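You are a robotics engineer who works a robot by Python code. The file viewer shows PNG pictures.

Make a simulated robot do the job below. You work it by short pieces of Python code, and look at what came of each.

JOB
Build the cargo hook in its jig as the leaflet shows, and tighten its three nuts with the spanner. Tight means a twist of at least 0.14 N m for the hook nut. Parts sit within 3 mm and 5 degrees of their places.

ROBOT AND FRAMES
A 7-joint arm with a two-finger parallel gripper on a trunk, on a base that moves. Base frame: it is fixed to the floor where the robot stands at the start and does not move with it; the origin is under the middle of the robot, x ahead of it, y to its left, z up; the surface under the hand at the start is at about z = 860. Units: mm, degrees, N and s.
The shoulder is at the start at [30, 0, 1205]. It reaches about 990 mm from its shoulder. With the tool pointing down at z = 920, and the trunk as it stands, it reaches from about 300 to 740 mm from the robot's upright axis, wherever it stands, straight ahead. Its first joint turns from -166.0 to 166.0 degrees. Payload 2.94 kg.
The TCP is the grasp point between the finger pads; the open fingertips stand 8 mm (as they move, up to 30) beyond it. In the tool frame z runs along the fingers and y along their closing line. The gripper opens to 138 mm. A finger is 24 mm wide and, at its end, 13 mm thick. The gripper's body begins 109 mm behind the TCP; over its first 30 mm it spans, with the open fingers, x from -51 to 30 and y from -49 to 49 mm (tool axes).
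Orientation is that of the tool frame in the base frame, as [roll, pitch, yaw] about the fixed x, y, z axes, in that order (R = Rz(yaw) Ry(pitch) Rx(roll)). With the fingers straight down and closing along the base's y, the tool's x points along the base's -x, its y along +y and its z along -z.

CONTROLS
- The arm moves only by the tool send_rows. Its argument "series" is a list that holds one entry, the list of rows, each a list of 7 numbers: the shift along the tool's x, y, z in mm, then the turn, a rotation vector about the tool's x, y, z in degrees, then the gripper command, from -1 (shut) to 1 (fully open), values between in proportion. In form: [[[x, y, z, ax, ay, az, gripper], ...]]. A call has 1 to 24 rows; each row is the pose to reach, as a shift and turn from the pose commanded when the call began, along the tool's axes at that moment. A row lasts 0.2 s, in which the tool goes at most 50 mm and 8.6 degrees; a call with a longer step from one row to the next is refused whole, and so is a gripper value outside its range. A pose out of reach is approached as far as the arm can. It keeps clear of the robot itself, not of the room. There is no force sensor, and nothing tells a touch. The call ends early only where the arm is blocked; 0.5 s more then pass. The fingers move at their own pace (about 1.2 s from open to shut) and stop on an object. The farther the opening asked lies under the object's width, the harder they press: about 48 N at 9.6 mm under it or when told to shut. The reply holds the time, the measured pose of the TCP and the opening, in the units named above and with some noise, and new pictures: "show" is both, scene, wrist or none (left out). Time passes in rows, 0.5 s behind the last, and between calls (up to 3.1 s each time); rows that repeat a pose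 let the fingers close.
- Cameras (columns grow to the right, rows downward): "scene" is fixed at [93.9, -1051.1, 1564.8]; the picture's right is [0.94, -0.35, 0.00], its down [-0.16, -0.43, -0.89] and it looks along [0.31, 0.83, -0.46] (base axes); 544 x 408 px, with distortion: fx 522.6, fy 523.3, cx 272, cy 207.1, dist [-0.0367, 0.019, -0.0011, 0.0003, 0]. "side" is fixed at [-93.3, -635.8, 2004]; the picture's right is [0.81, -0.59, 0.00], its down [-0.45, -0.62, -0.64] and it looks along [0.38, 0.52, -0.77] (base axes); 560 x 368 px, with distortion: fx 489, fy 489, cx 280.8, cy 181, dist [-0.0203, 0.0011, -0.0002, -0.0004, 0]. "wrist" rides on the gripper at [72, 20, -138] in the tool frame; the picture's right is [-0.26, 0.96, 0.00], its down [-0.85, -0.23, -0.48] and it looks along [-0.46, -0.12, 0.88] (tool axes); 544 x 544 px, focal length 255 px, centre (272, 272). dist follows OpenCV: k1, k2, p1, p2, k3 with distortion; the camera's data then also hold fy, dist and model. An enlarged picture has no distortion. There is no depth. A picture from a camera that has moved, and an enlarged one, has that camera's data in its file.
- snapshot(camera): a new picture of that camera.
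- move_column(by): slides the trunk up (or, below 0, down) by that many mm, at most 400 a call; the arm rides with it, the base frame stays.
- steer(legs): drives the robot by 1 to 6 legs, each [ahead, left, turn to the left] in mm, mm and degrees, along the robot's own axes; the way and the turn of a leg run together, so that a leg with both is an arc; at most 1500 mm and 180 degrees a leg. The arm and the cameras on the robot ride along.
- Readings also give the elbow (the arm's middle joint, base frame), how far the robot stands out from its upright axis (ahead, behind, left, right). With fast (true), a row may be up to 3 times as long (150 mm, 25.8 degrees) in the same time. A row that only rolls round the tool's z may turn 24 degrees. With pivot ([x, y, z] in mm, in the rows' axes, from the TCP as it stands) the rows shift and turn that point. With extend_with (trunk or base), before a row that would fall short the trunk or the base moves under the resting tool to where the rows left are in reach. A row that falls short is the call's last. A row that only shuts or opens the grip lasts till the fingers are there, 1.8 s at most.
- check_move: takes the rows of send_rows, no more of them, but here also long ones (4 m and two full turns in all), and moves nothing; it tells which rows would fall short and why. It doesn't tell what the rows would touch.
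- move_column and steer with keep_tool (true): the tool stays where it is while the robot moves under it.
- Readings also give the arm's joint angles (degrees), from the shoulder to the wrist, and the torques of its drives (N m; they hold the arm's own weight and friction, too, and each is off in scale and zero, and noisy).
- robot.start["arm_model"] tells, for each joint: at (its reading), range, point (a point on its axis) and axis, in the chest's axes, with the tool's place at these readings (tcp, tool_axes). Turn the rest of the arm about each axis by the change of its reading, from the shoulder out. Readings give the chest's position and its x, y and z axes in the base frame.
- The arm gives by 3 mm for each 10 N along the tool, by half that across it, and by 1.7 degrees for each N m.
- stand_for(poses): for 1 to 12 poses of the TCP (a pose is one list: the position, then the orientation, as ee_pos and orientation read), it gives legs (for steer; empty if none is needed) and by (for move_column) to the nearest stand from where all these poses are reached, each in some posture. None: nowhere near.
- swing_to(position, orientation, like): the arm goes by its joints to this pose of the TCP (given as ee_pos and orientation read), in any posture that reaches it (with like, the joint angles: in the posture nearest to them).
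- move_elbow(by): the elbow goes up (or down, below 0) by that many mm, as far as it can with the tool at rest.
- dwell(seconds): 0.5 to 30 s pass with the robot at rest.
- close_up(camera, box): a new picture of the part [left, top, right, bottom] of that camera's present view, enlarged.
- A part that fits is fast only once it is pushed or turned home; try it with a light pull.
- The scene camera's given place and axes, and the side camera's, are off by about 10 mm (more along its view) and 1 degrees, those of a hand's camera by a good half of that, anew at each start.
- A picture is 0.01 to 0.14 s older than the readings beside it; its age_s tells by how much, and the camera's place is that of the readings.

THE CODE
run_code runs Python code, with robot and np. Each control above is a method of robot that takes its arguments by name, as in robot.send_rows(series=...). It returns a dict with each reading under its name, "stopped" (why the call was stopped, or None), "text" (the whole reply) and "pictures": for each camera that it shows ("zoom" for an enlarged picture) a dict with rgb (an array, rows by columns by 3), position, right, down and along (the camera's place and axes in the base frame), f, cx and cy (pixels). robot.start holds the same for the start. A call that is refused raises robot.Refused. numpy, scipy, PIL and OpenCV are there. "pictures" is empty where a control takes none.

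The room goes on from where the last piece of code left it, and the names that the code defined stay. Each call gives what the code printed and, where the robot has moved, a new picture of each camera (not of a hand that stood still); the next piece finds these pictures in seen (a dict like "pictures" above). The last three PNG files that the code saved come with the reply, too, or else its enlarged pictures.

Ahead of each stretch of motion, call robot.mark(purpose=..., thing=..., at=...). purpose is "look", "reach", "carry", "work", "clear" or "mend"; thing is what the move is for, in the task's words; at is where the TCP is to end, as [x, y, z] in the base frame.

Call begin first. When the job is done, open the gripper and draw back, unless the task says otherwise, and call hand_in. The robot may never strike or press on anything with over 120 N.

Request:
begin()

```text
The code runs in /workdir/runs/start0.
clock: 0.0
ee_pos: [420.2, 101.7, 1113.1]
orientation: [-179.9, 0.1, 179.9]
grip_width: 138.0
joint angles: [-14.0, 9.7, 0.6, 114.4, -0.1, 55.8, 14.7]
joint torques: [0.0, -7.37, 0.5, -8.84, -0.12, 0.01, -0.1]
elbow: [122.3, 23.4, 1555.1]
trunk travel left (down, up): [-425.0, 29.0]
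robot x, y, heading: [-1.7, -0.8, 0.0]
stands out: [471.0, 283.0, 283.0, 283.0]
chest position: [0.9, -0.2, 1205.9]
chest axes: [[1.0, 0.0, 0.0], [0.0, 1.0, 0.0], [0.0, 0.0, 1.0]]
at 0 s; pictures: scene, wrist, side
```

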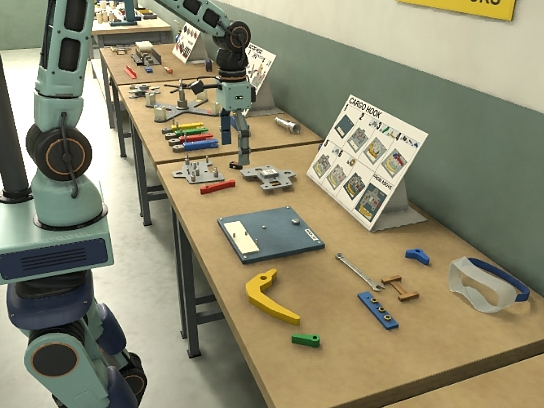

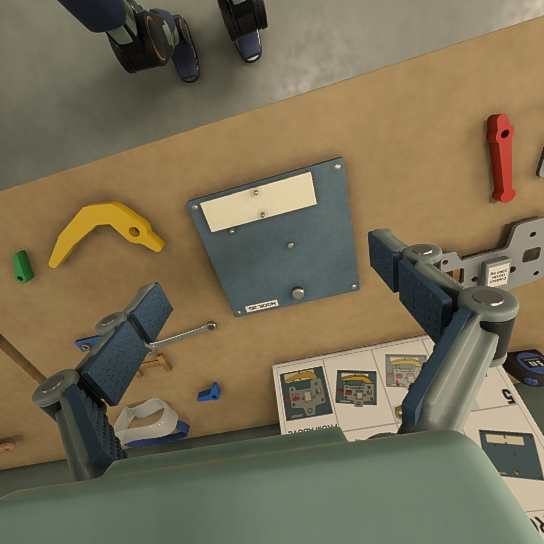

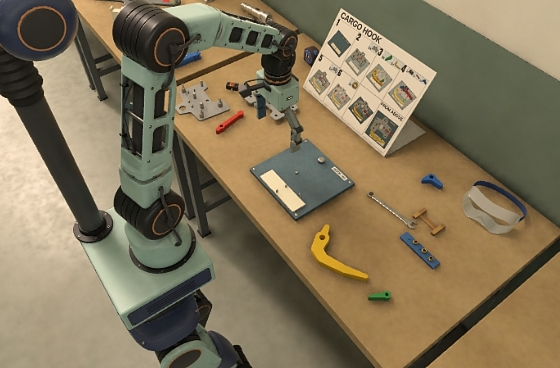

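```python
from PIL import Image
import cv2
print(robot.start.keys())
print(robot.start['arm_model'])
for k,v in robot.start['pictures'].items():
    print(k,{a:b for a,b in v.items() if a!='rgb'})
def save(p,name,scale=1):
    im=Image.fromarray(p['rgb'] if isinstance(p,dict) else p)
    if scale!=1: im=im.resize((int(im.width*scale),int(im.height*scale)),Image.LANCZOS)
    im.save(name)
r=robot.close_up(camera='scene',box=[300,85,440,235]); z=r['pictures']['zoom']; print(z['rgb'].shape,{a:b for a,b in z.items() if a!='rgb'}); save(z,'a.png',1.6)
r=robot.close_up(camera='side',box=[295,0,445,160]); z=r['pictures']['zoom']; save(z,'b.png',1.6)
```

```text
dict_keys(['stopped', 'text', 'clock', 'ee_pos', 'orientation', 'grip_width', 'joint angles', 'joint torques', 'elbow', 'trunk travel left (down, up)', 'robot x, y, heading', 'stands out', 'chest position', 'chest axes', 'pictures', 'arm_model'])
{'at': [-14.03, 9.74, 0.64, 114.45, -0.12, 55.81, 14.73], 'range': [[-164.0, 164.0], [-84.0, 118.0], [-147.0, 147.0], [2.0, 147.0], [-164.0, 164.0], [-115.0, 115.0], [-172.0, 172.0]], 'point': [[30.0, 0.0, -140.0], [30.0, 0.0, 0.0], [47.7, 4.4, 106.4], [121.7, 23.3, 349.0], [229.9, 51.7, 314.4], [420.3, 101.8, 180.6], [420.3, 101.8, 110.6]], 'axis': [[0.0, 0.0, -1.0], [-0.2425, 0.9702, 0.0], [0.1642, 0.041, 0.9856], [-0.2531, 0.9674, 0.0019], [0.8, 0.2104, -0.5619], [-0.2543, 0.9671, 0.0001], [0.0, 0.0001, -1.0]], 'slides': [False, False, False, False, False, False, False], 'tcp': [420.3, 101.8, -91.4], 'tool_axes': [[-1.0, 0.0001, 0.0], [0.0001, 1.0, 0.0001], [0.0, 0.0001, -1.0]]}
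scene {'position': array([   93.9, -1051.1,  1564.8]), 'right': array([ 0.936 , -0.3519,  0.    ]), 'down': array([-0.1605, -0.4269, -0.8899]), 'along': array([ 0.3132,  0.833 , -0.4561]), 'f': 522.6, 'cx': 272.0, 'cy': 207.1, 'fy': 523.3, 'dist': array([-0.0367,  0.019 , -0.0011,  0.0003,  0.    ]), 'model': 'radial', 'age_s': 0.105}
wrist {'position': array([ 348.2,  121.2, 1250.4]), 'right': array([ 2.636e-01,  9.646e-01, -2.000e-04]), 'down': array([ 0.8488, -0.2319,  0.4751]), 'along': array([ 0.4583, -0.1253, -0.8799]), 'f': 255.2, 'cx': 272.0, 'cy': 272.0, 'age_s': 0.107}
side {'position': array([ -93.3, -635.8, 2004. ]), 'right': array([ 0.8072, -0.5903,  0.    ]), 'down': array([-0.4516, -0.6175, -0.644 ]), 'along': array([ 0.3802,  0.5198, -0.765 ]), 'f': 489.0, 'cx': 280.8, 'cy': 181.0, 'fy': 489.0, 'dist': array([-0.0203,  0.0011, -0.0002, -0.0004,  0.    ]), 'model': 'radial', 'age_s': 0.119}
(410, 544, 3) {'position': array([   93.9, -1051.1,  1564.8]), 'right': array([ 0.936 , -0.3519,  0.    ]), 'down': array([-0.1605, -0.4269, -0.8899]), 'along': array([ 0.3132,  0.833 , -0.4561]), 'f': 1422.6, 'cx': 4.1, 'cy': 333.2, 'age_s': 0.105}
at 0 s; pictures: a.png, b.png
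```

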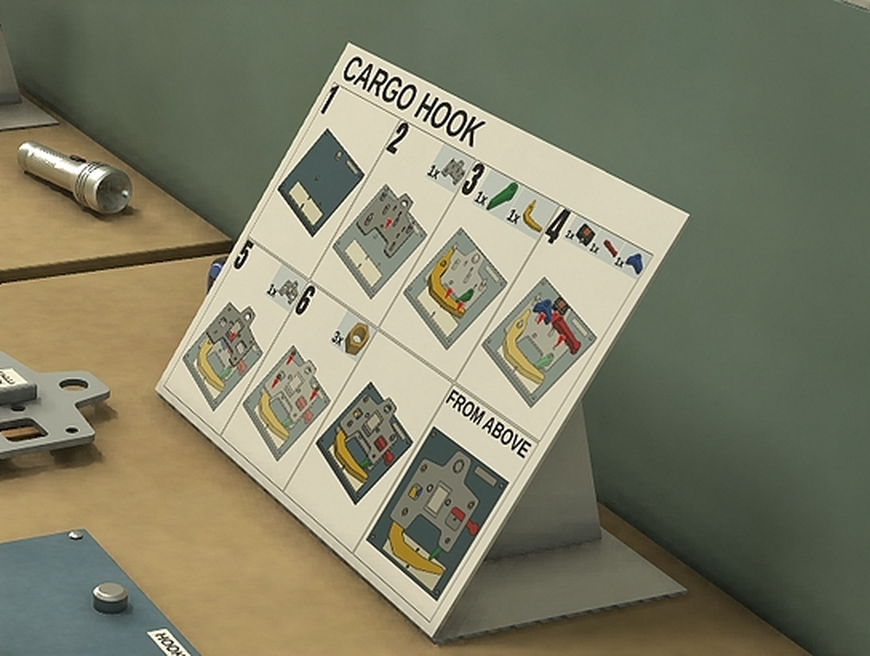

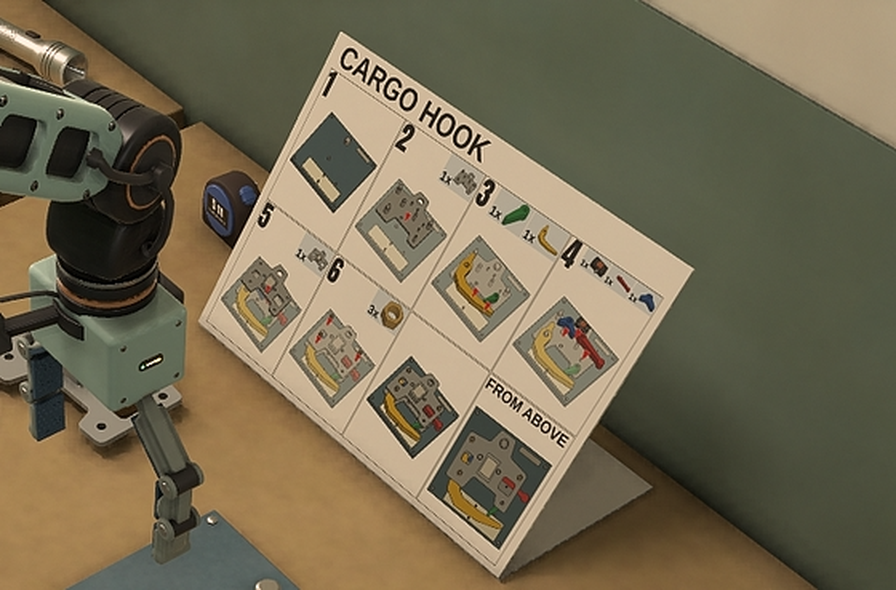

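```python
def ray(p,u,v):
    x=(u-p['cx'])/p['f']; y=(v-p['cy'])/p.get('fy',p['f'])
    if p.get('dist') is not None:
        q=cv2.undistortPoints(np.array([[[x,y]]],float),np.eye(3),np.array(p['dist'],float))[0,0]; x,y=q
    d=np.array(p['right'])*x+np.array(p['down'])*y+np.array(p['along'])
    return np.array(p['position'],float),d/np.linalg.norm(d)
def onz(p,u,v,z):
    o,d=ray(p,u,v); return o+d*(z-o[2])/d[2]
def proj(p,P):
    P=np.asarray(P,float); D=P-np.array(p['position'])
    x=D@np.array(p['right']);y=D@np.array(p['down']);z=D@np.array(p['along'])
    x=x/z;y=y/z
    if p.get('dist') is not None:
        k1,k2,p1,p2,k3=p['dist']; r2=x*x+y*y; c=1+k1*r2+k2*r2**2+k3*r2**3
        x,y=x*c+2*p1*x*y+p2*(r2+2*x*x),y*c+p1*(r2+2*y*y)+2*p2*x*y
    return np.stack([x*p['f']+p['cx'],y*p.get('fy',p['f'])+p['cy']],-1)
def tri(rays):
    A=np.zeros((3,3));b=np.zeros(3)
    for o,d in rays:
        M=np.eye(3)-np.outer(d,d);A+=M;b+=M@o
    P=np.linalg.solve(A,b)
    return P,[round(float(np.linalg.norm(np.cross(P-o,d))),1) for o,d in rays]
def zoom(cam,box):
    return robot.close_up(camera=cam,box=[float(b) for b in box])['pictures']['zoom']
za=zoom('scene',[300,85,440,235]); zb=zoom('side',[295,0,445,160])
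ca=np.array([(348,42),(689,214),(434,640),(155,394)])/1.6
cb=np.array([(340,32),(694,268),(500,579),(198,323)])/1.6
LC=[]
for a,b in zip(ca,cb):
    P,e=tri([ray(za,*a),ray(zb,*b)]);print(P,e);LC.append(P)
LC=np.array(LC)
S=robot.start['pictures']
def rect_panel(cam,zfull,c,u0,v0,u1,v1,W=800):
    H=cv2.getPerspectiveTransform(np.float32([(0,0),(1,0),(1,1),(0,1)]),np.float32(c))
    uv=np.float32([[(u0,v0),(u1,v0),(u1,v1),(u0,v1)]])
    px=cv2.perspectiveTransform(uv,H)[0]
    pts=np.array([ray(zfull,*q)[0]+1000*ray(zfull,*q)[1] for q in px])
    full=proj(S[cam],pts)
    lo=full.min(0)-1;hi=full.max(0)+1
    z=zoom(cam,[lo[0],lo[1],hi[0],hi[1]])
    q=proj(z,pts)
    w=np.linalg.norm(LC[1]-LC[0])*(u1-u0);h=np.linalg.norm(LC[3]-LC[0])*(v1-v0)
    Hh=int(W*h/w)
    M=cv2.getPerspectiveTransform(np.float32(q),np.float32([(0,0),(W,0),(W,Hh),(0,Hh)]))
    return cv2.warpPerspective(z['rgb'],M,(W,Hh),flags=cv2.INTER_CUBIC)
for n,(u0,u1) in enumerate([(0,.5),(.5,1)]):
    pass
def panel(i,j,W=600):
    u0=0.0+j*.25-0.01;u1=u0+.27; v0=[.1,.54][i]; v1=[.57,1][i]
    return np.hstack([rect_panel('scene',za,ca,u0,v0,u1,v1,W),rect_panel('side',zb,cb,u0,v0,u1,v1,W)])
save(panel(0,0),'a.png');save(panel(0,1),'b.png');save(panel(0,2),'c.png')
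```

```text
[ 952.1671586   464.18643511 1112.09128843] [11.4, 11.4]
[ 951.76357504   33.08698978 1113.42096248] [9.6, 9.6]
[802.05980522  34.26085901 845.29606566] [9.2, 9.2]
[804.31952941 471.9595771  838.79235959] [12.1, 12.1]
at 0 s; pictures: a.png, b.png, c.png
```

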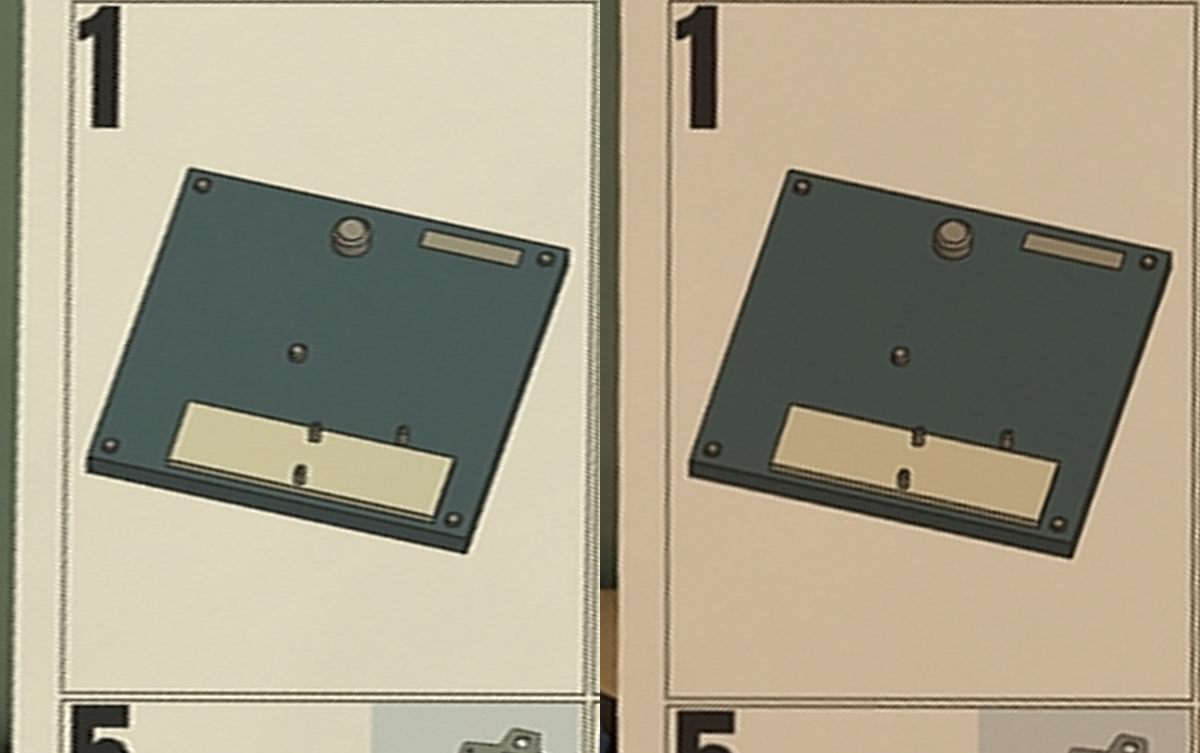

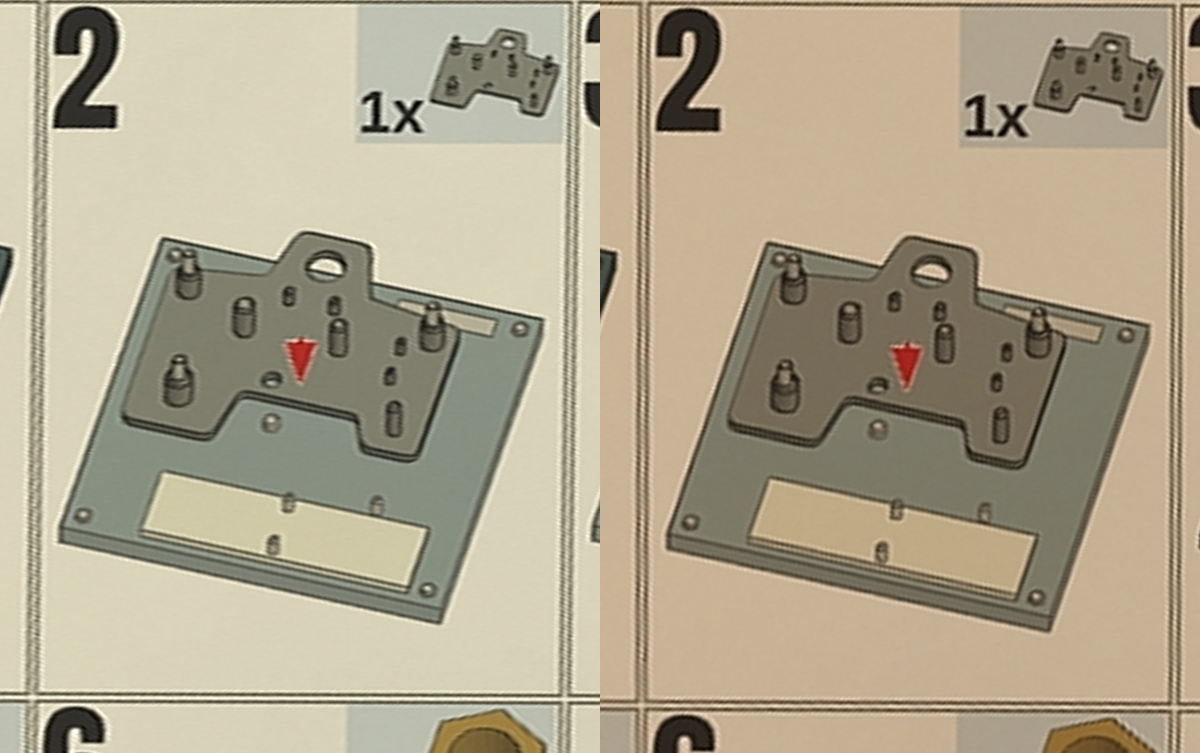

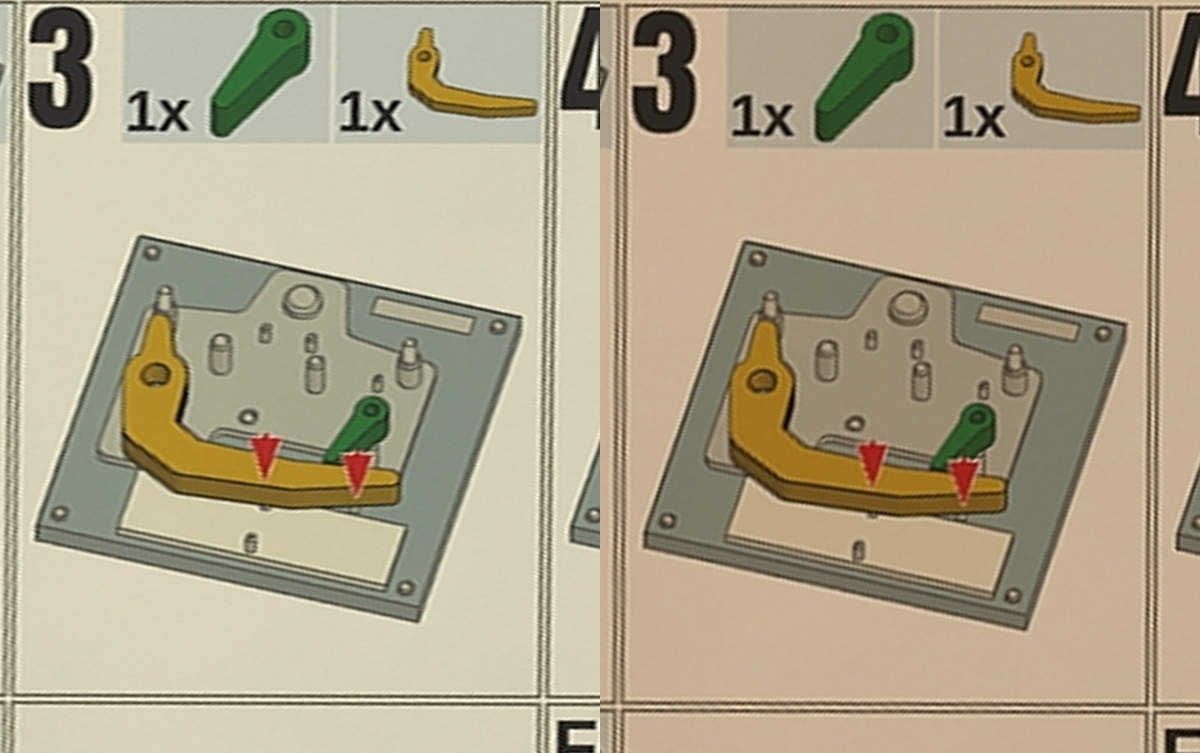

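```python
save(panel(0,3,700),'a.png');save(panel(1,0,700),'b.png');save(panel(1,1,700),'c.png')
```

```text
at 0 s; pictures: a.png, b.png, c.png
```

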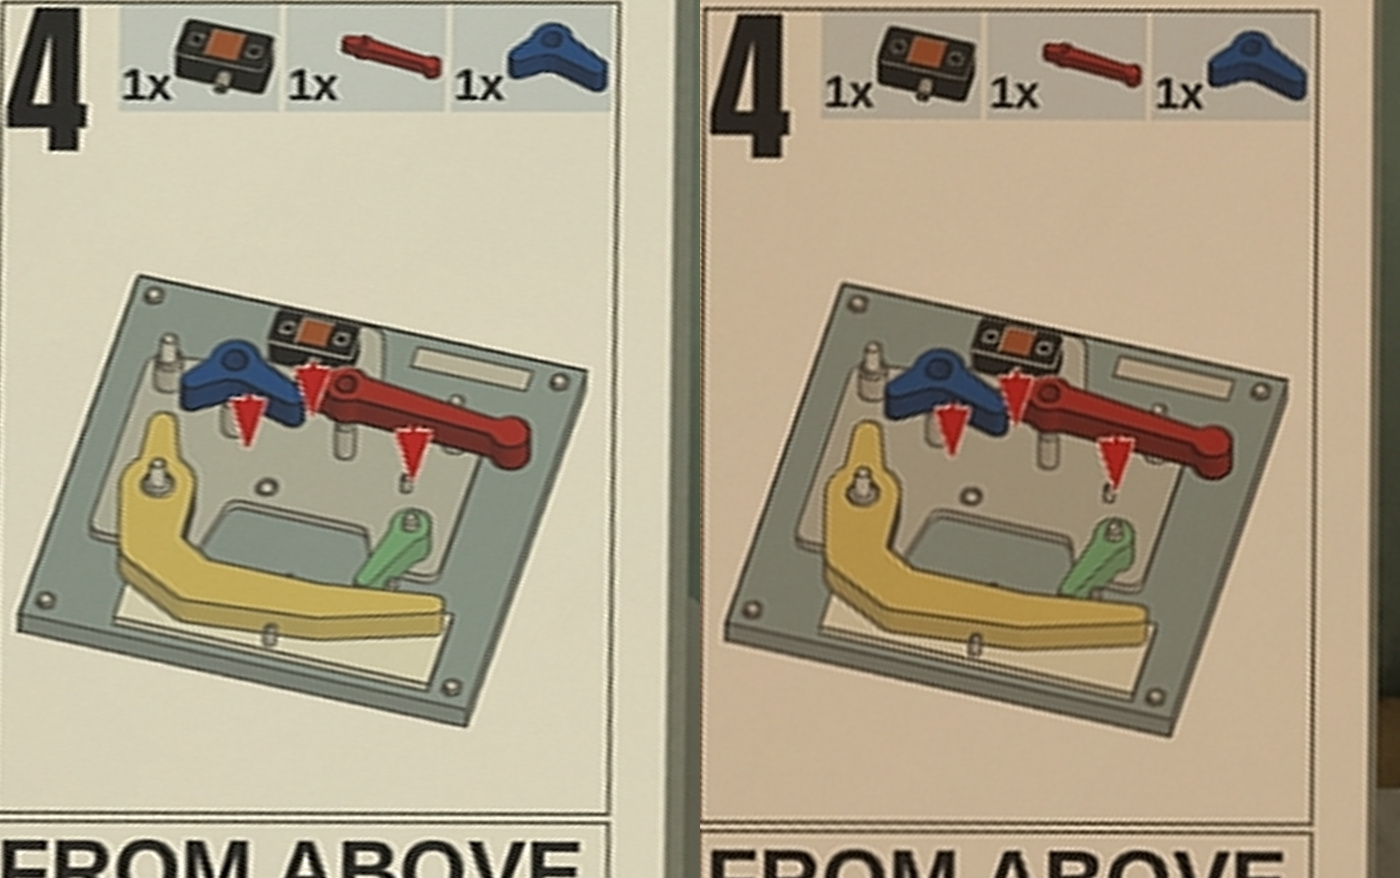

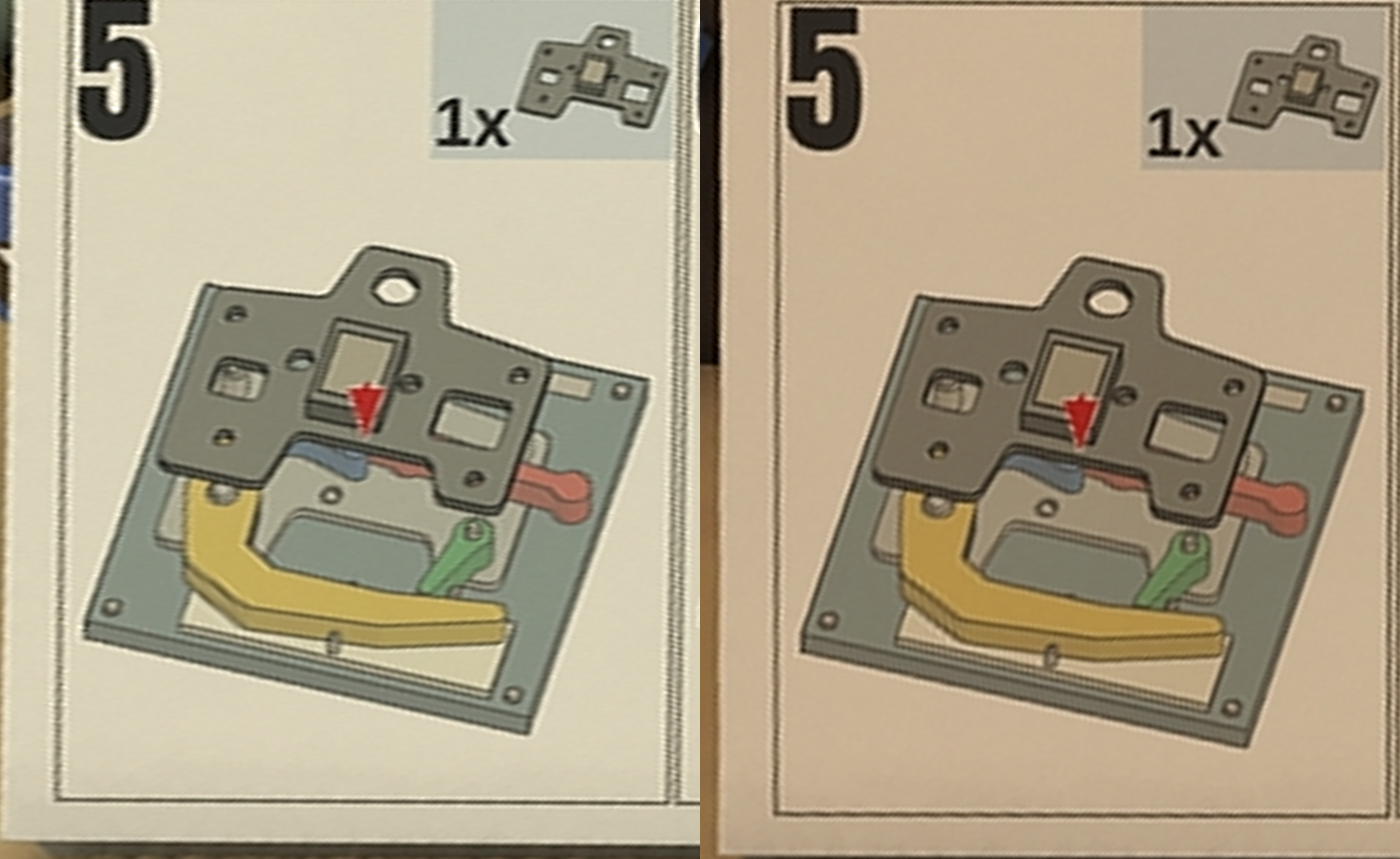

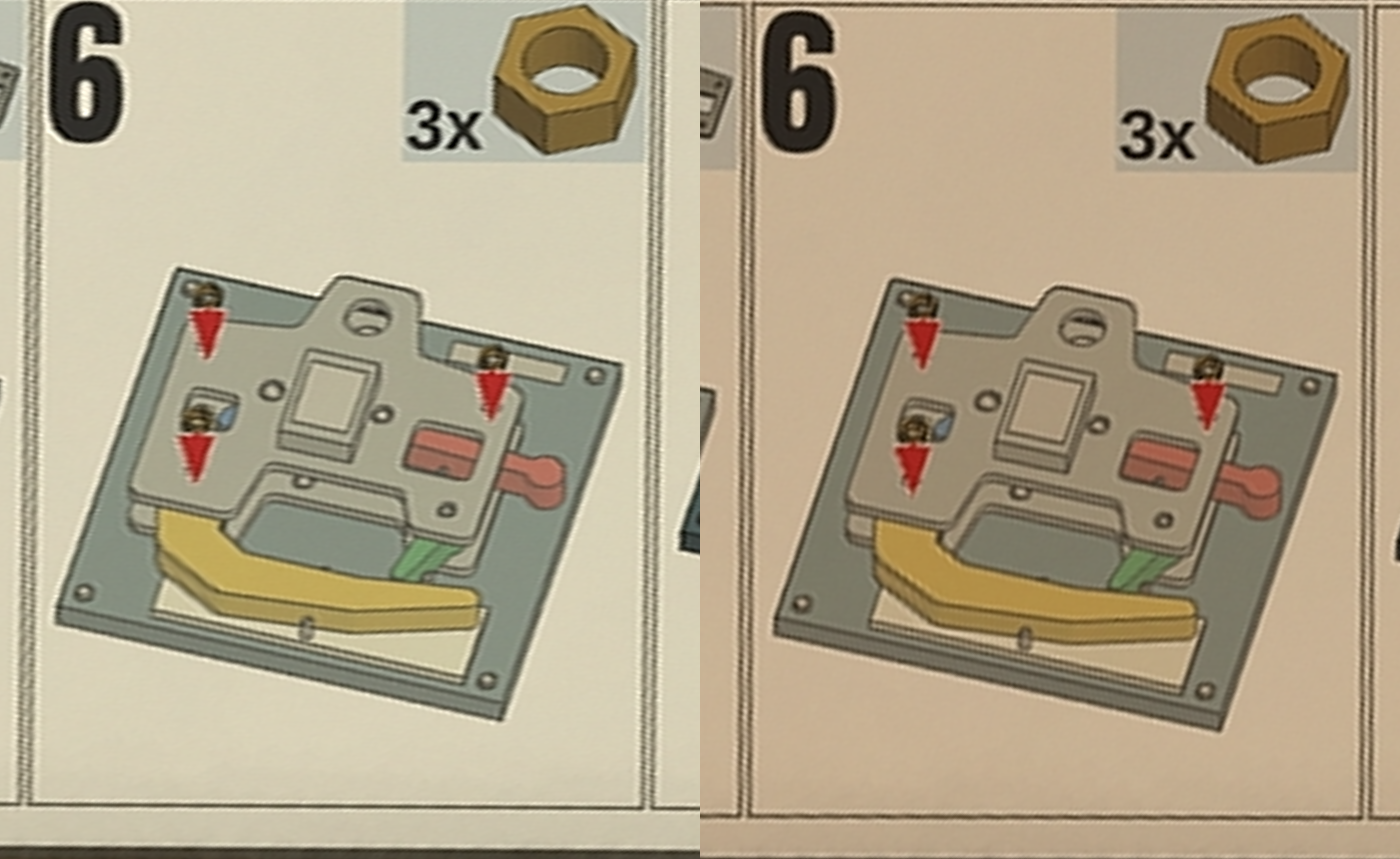

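```python
save(panel(1,2,700),'a.png');save(panel(1,3,700),'b.png')
```

```text
at 0 s; pictures: a.png, b.png
```

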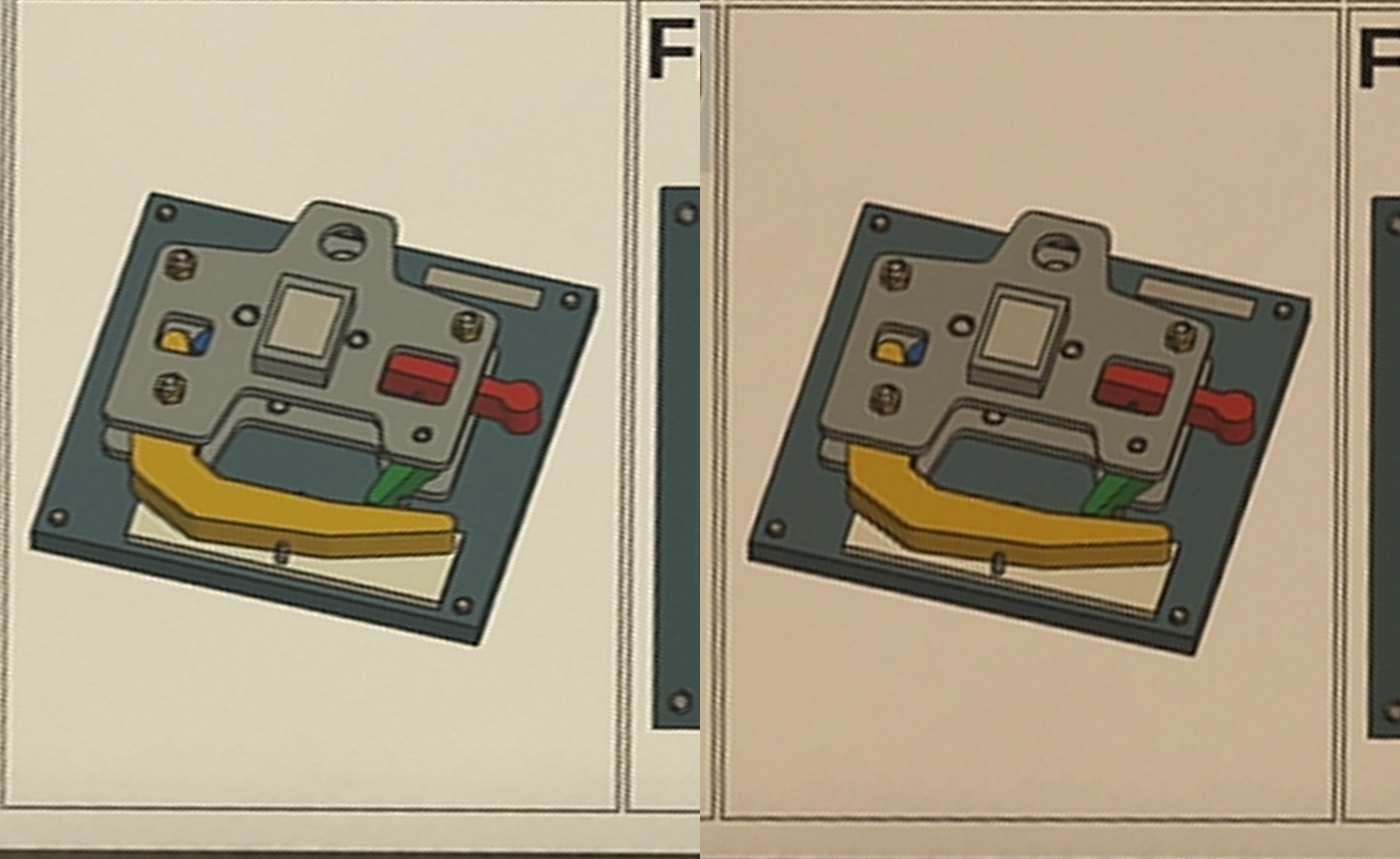

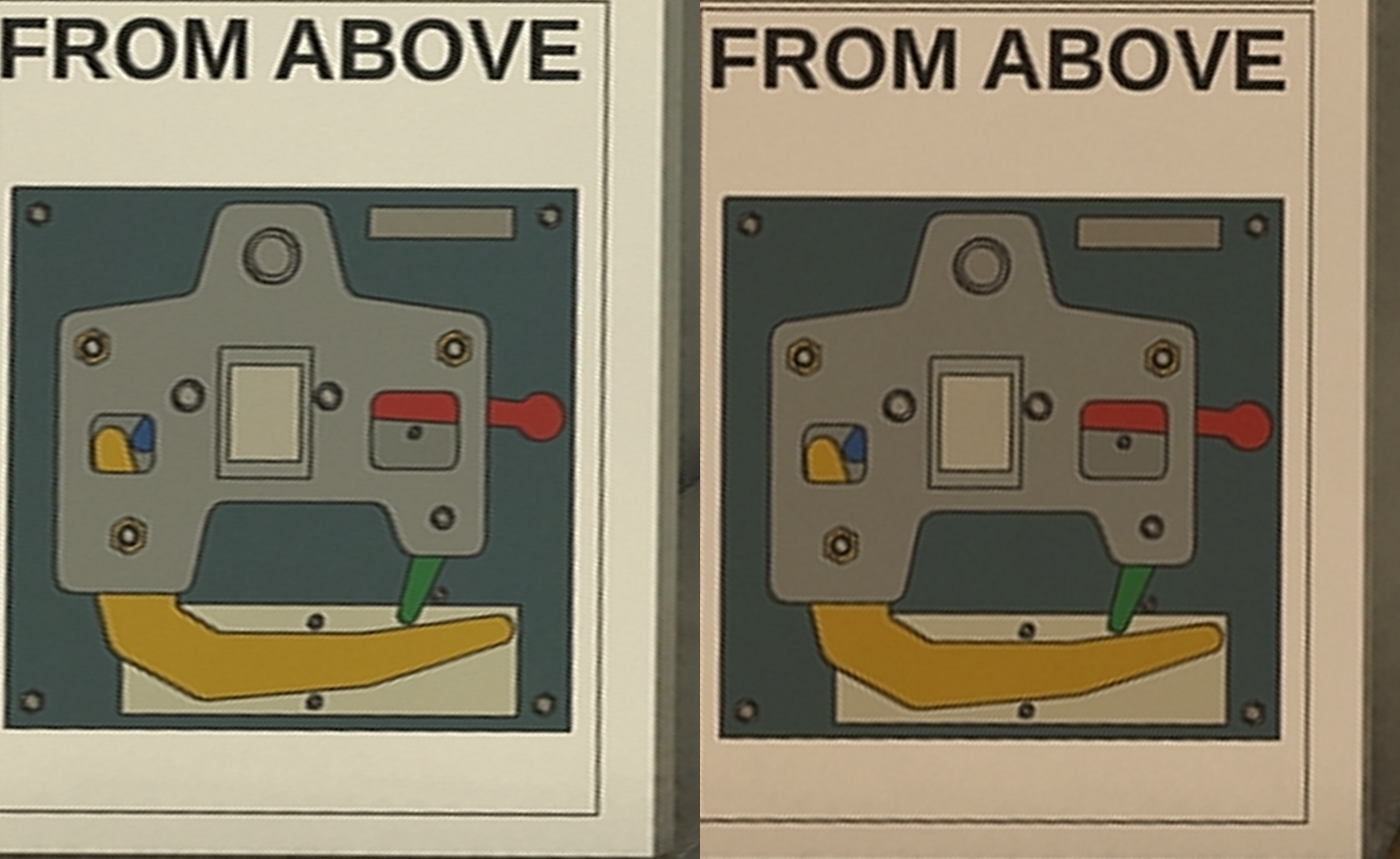

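```python
Z={}
Z['sc_l']=zoom('scene',[165,145,305,205]); save(Z['sc_l'],'a.png',2.2)
Z['si_l']=zoom('side',[170,65,300,145]); save(Z['si_l'],'b.png',2.2)
Z['sc_r']=zoom('scene',[325,240,440,335]); save(Z['sc_r'],'c.png',2.2)
```

```text
at 0 s; pictures: a.png, b.png, c.png
```

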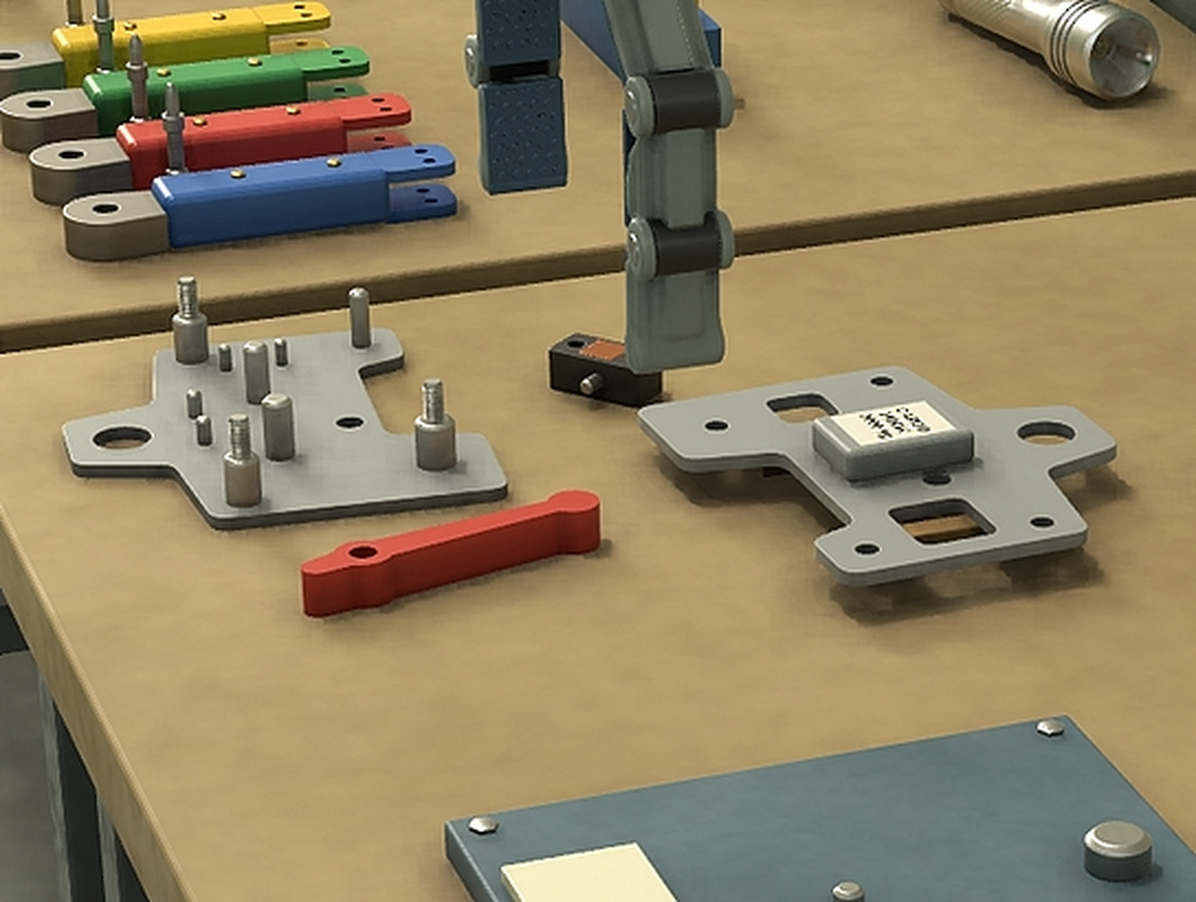

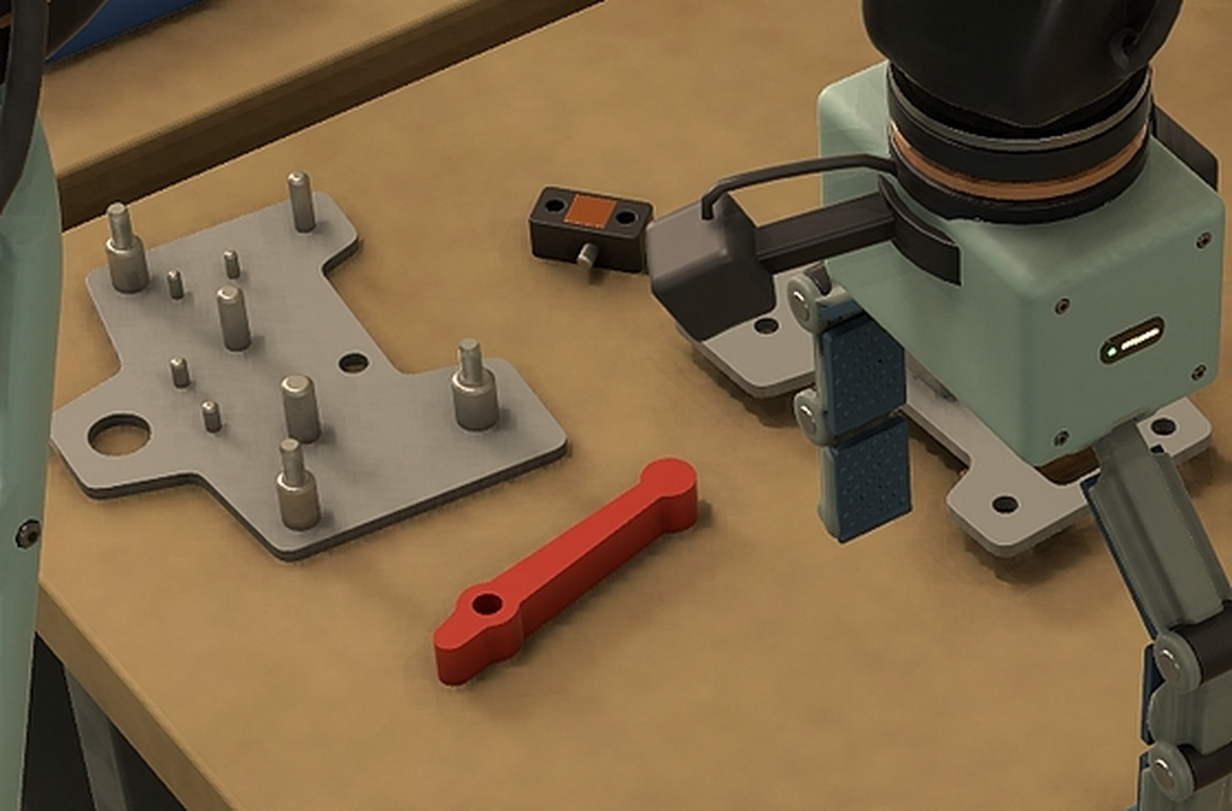

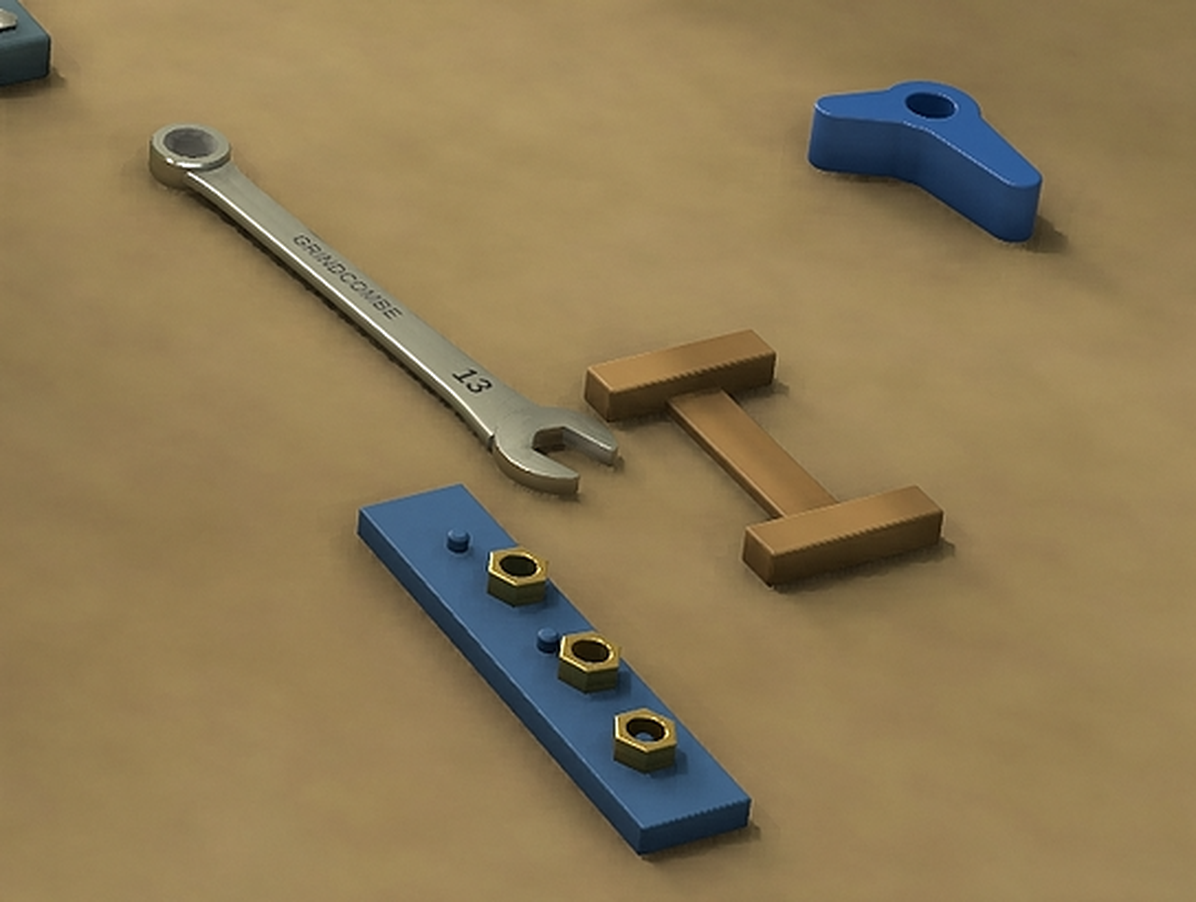

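```python
Z['sc_j']=zoom('scene',[212,195,332,275]); save(Z['sc_j'],'a.png',2.2)
Z['si_j']=zoom('side',[240,130,365,225]); save(Z['si_j'],'b.png',2.2)
Z['w_j']=zoom('wrist',[175,140,370,335]); save(Z['w_j'],'c.png',2.2)
```

```text
at 0 s; pictures: a.png, b.png, c.png
```

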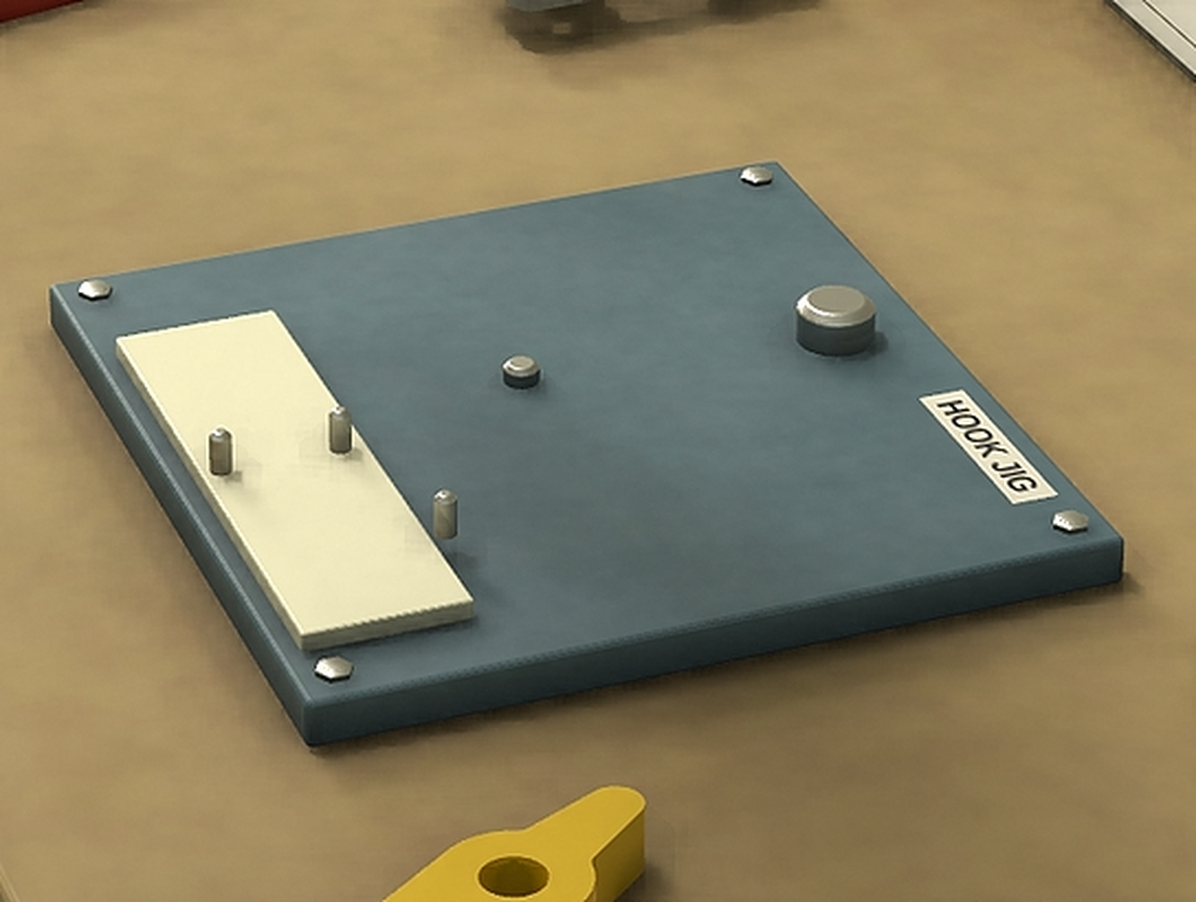

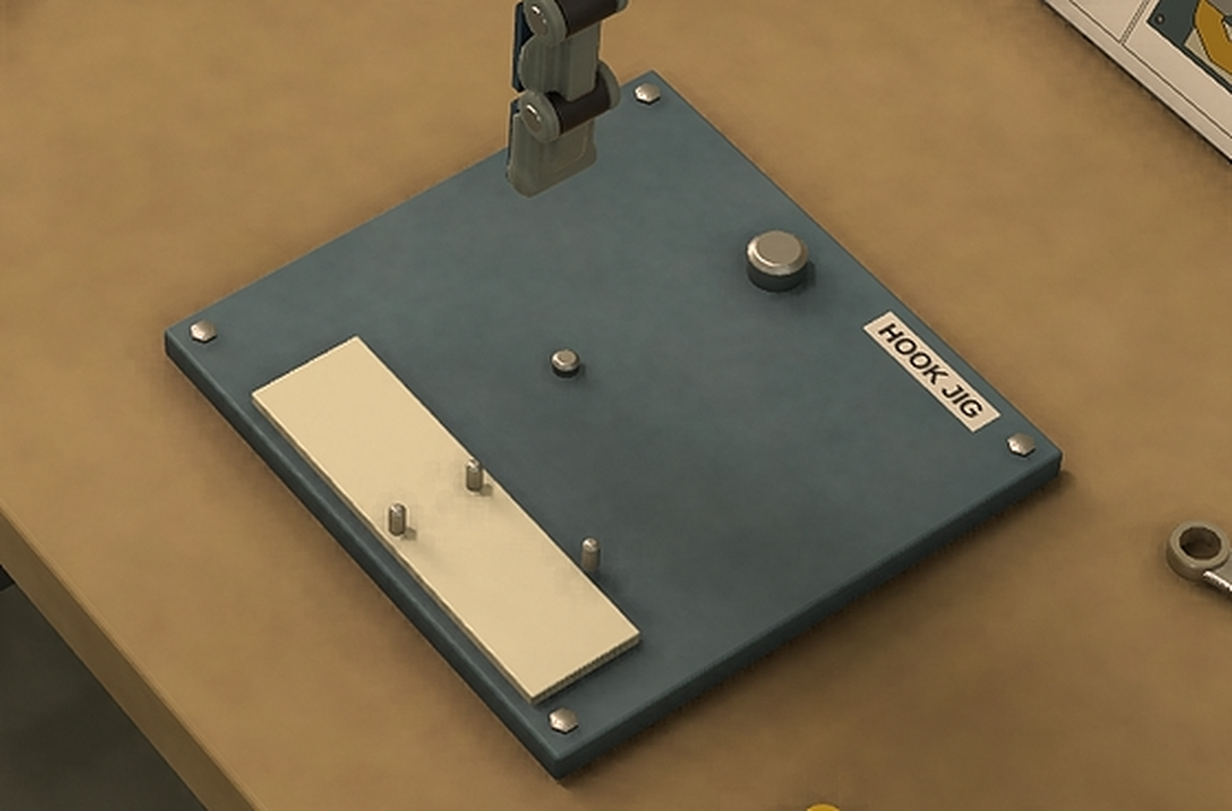

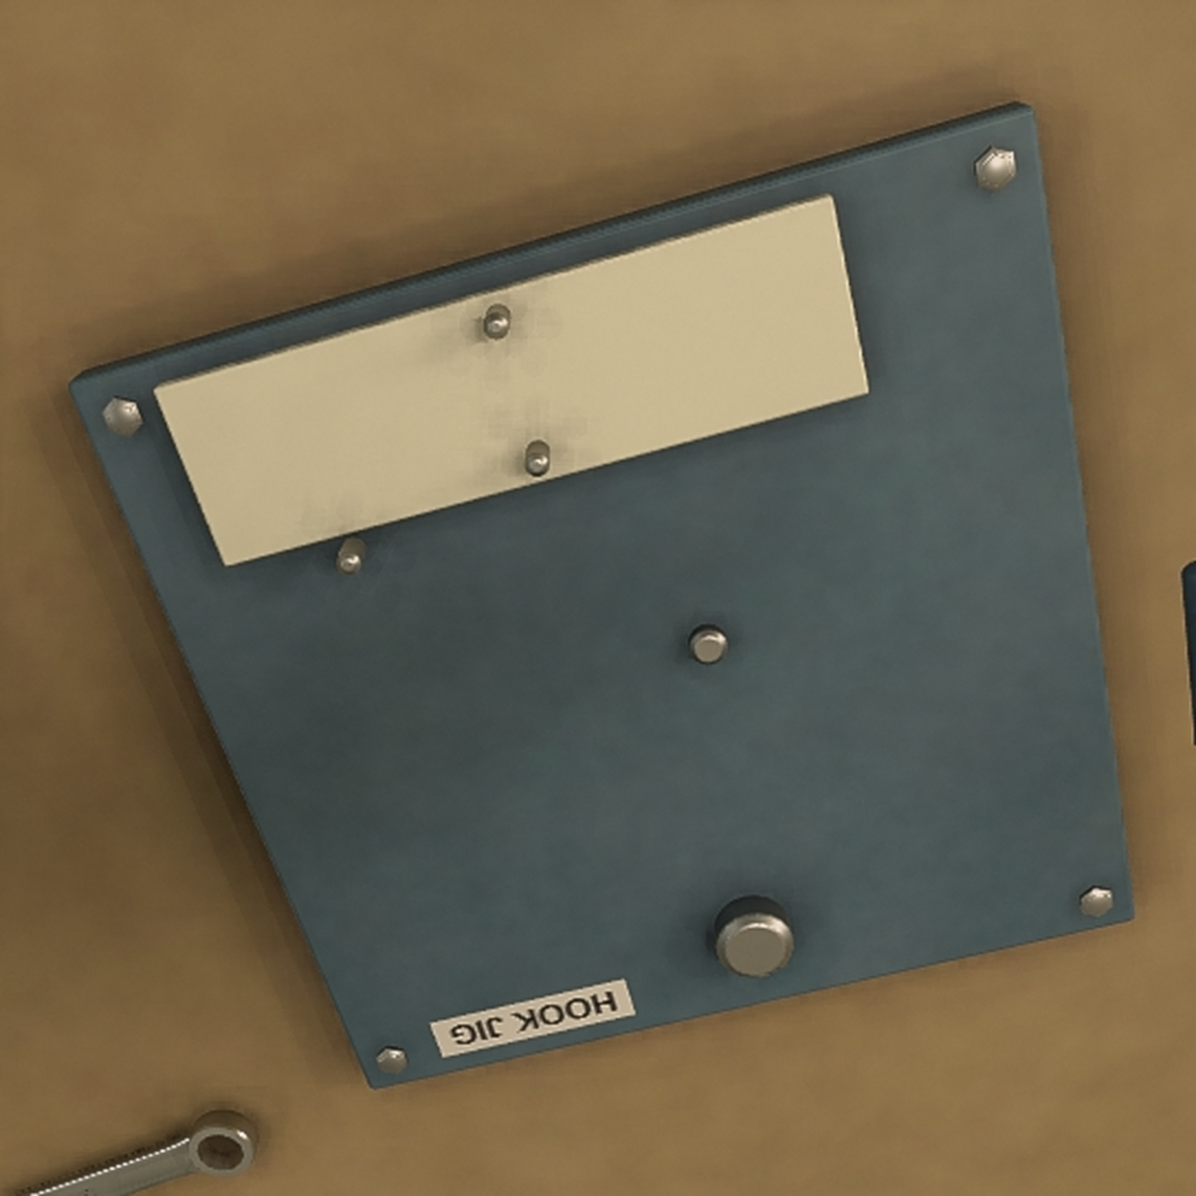

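```python
Z['sc_h']=zoom('scene',[230,260,345,355]); save(Z['sc_h'],'a.png',2.0)
Z['si_r']=zoom('side',[355,168,460,275]); save(Z['si_r'],'b.png',2.2)
Z['si_h']=zoom('side',[295,215,405,310]); save(Z['si_h'],'c.png',2.0)
```

```text
at 0 s; pictures: a.png, b.png, c.png
```

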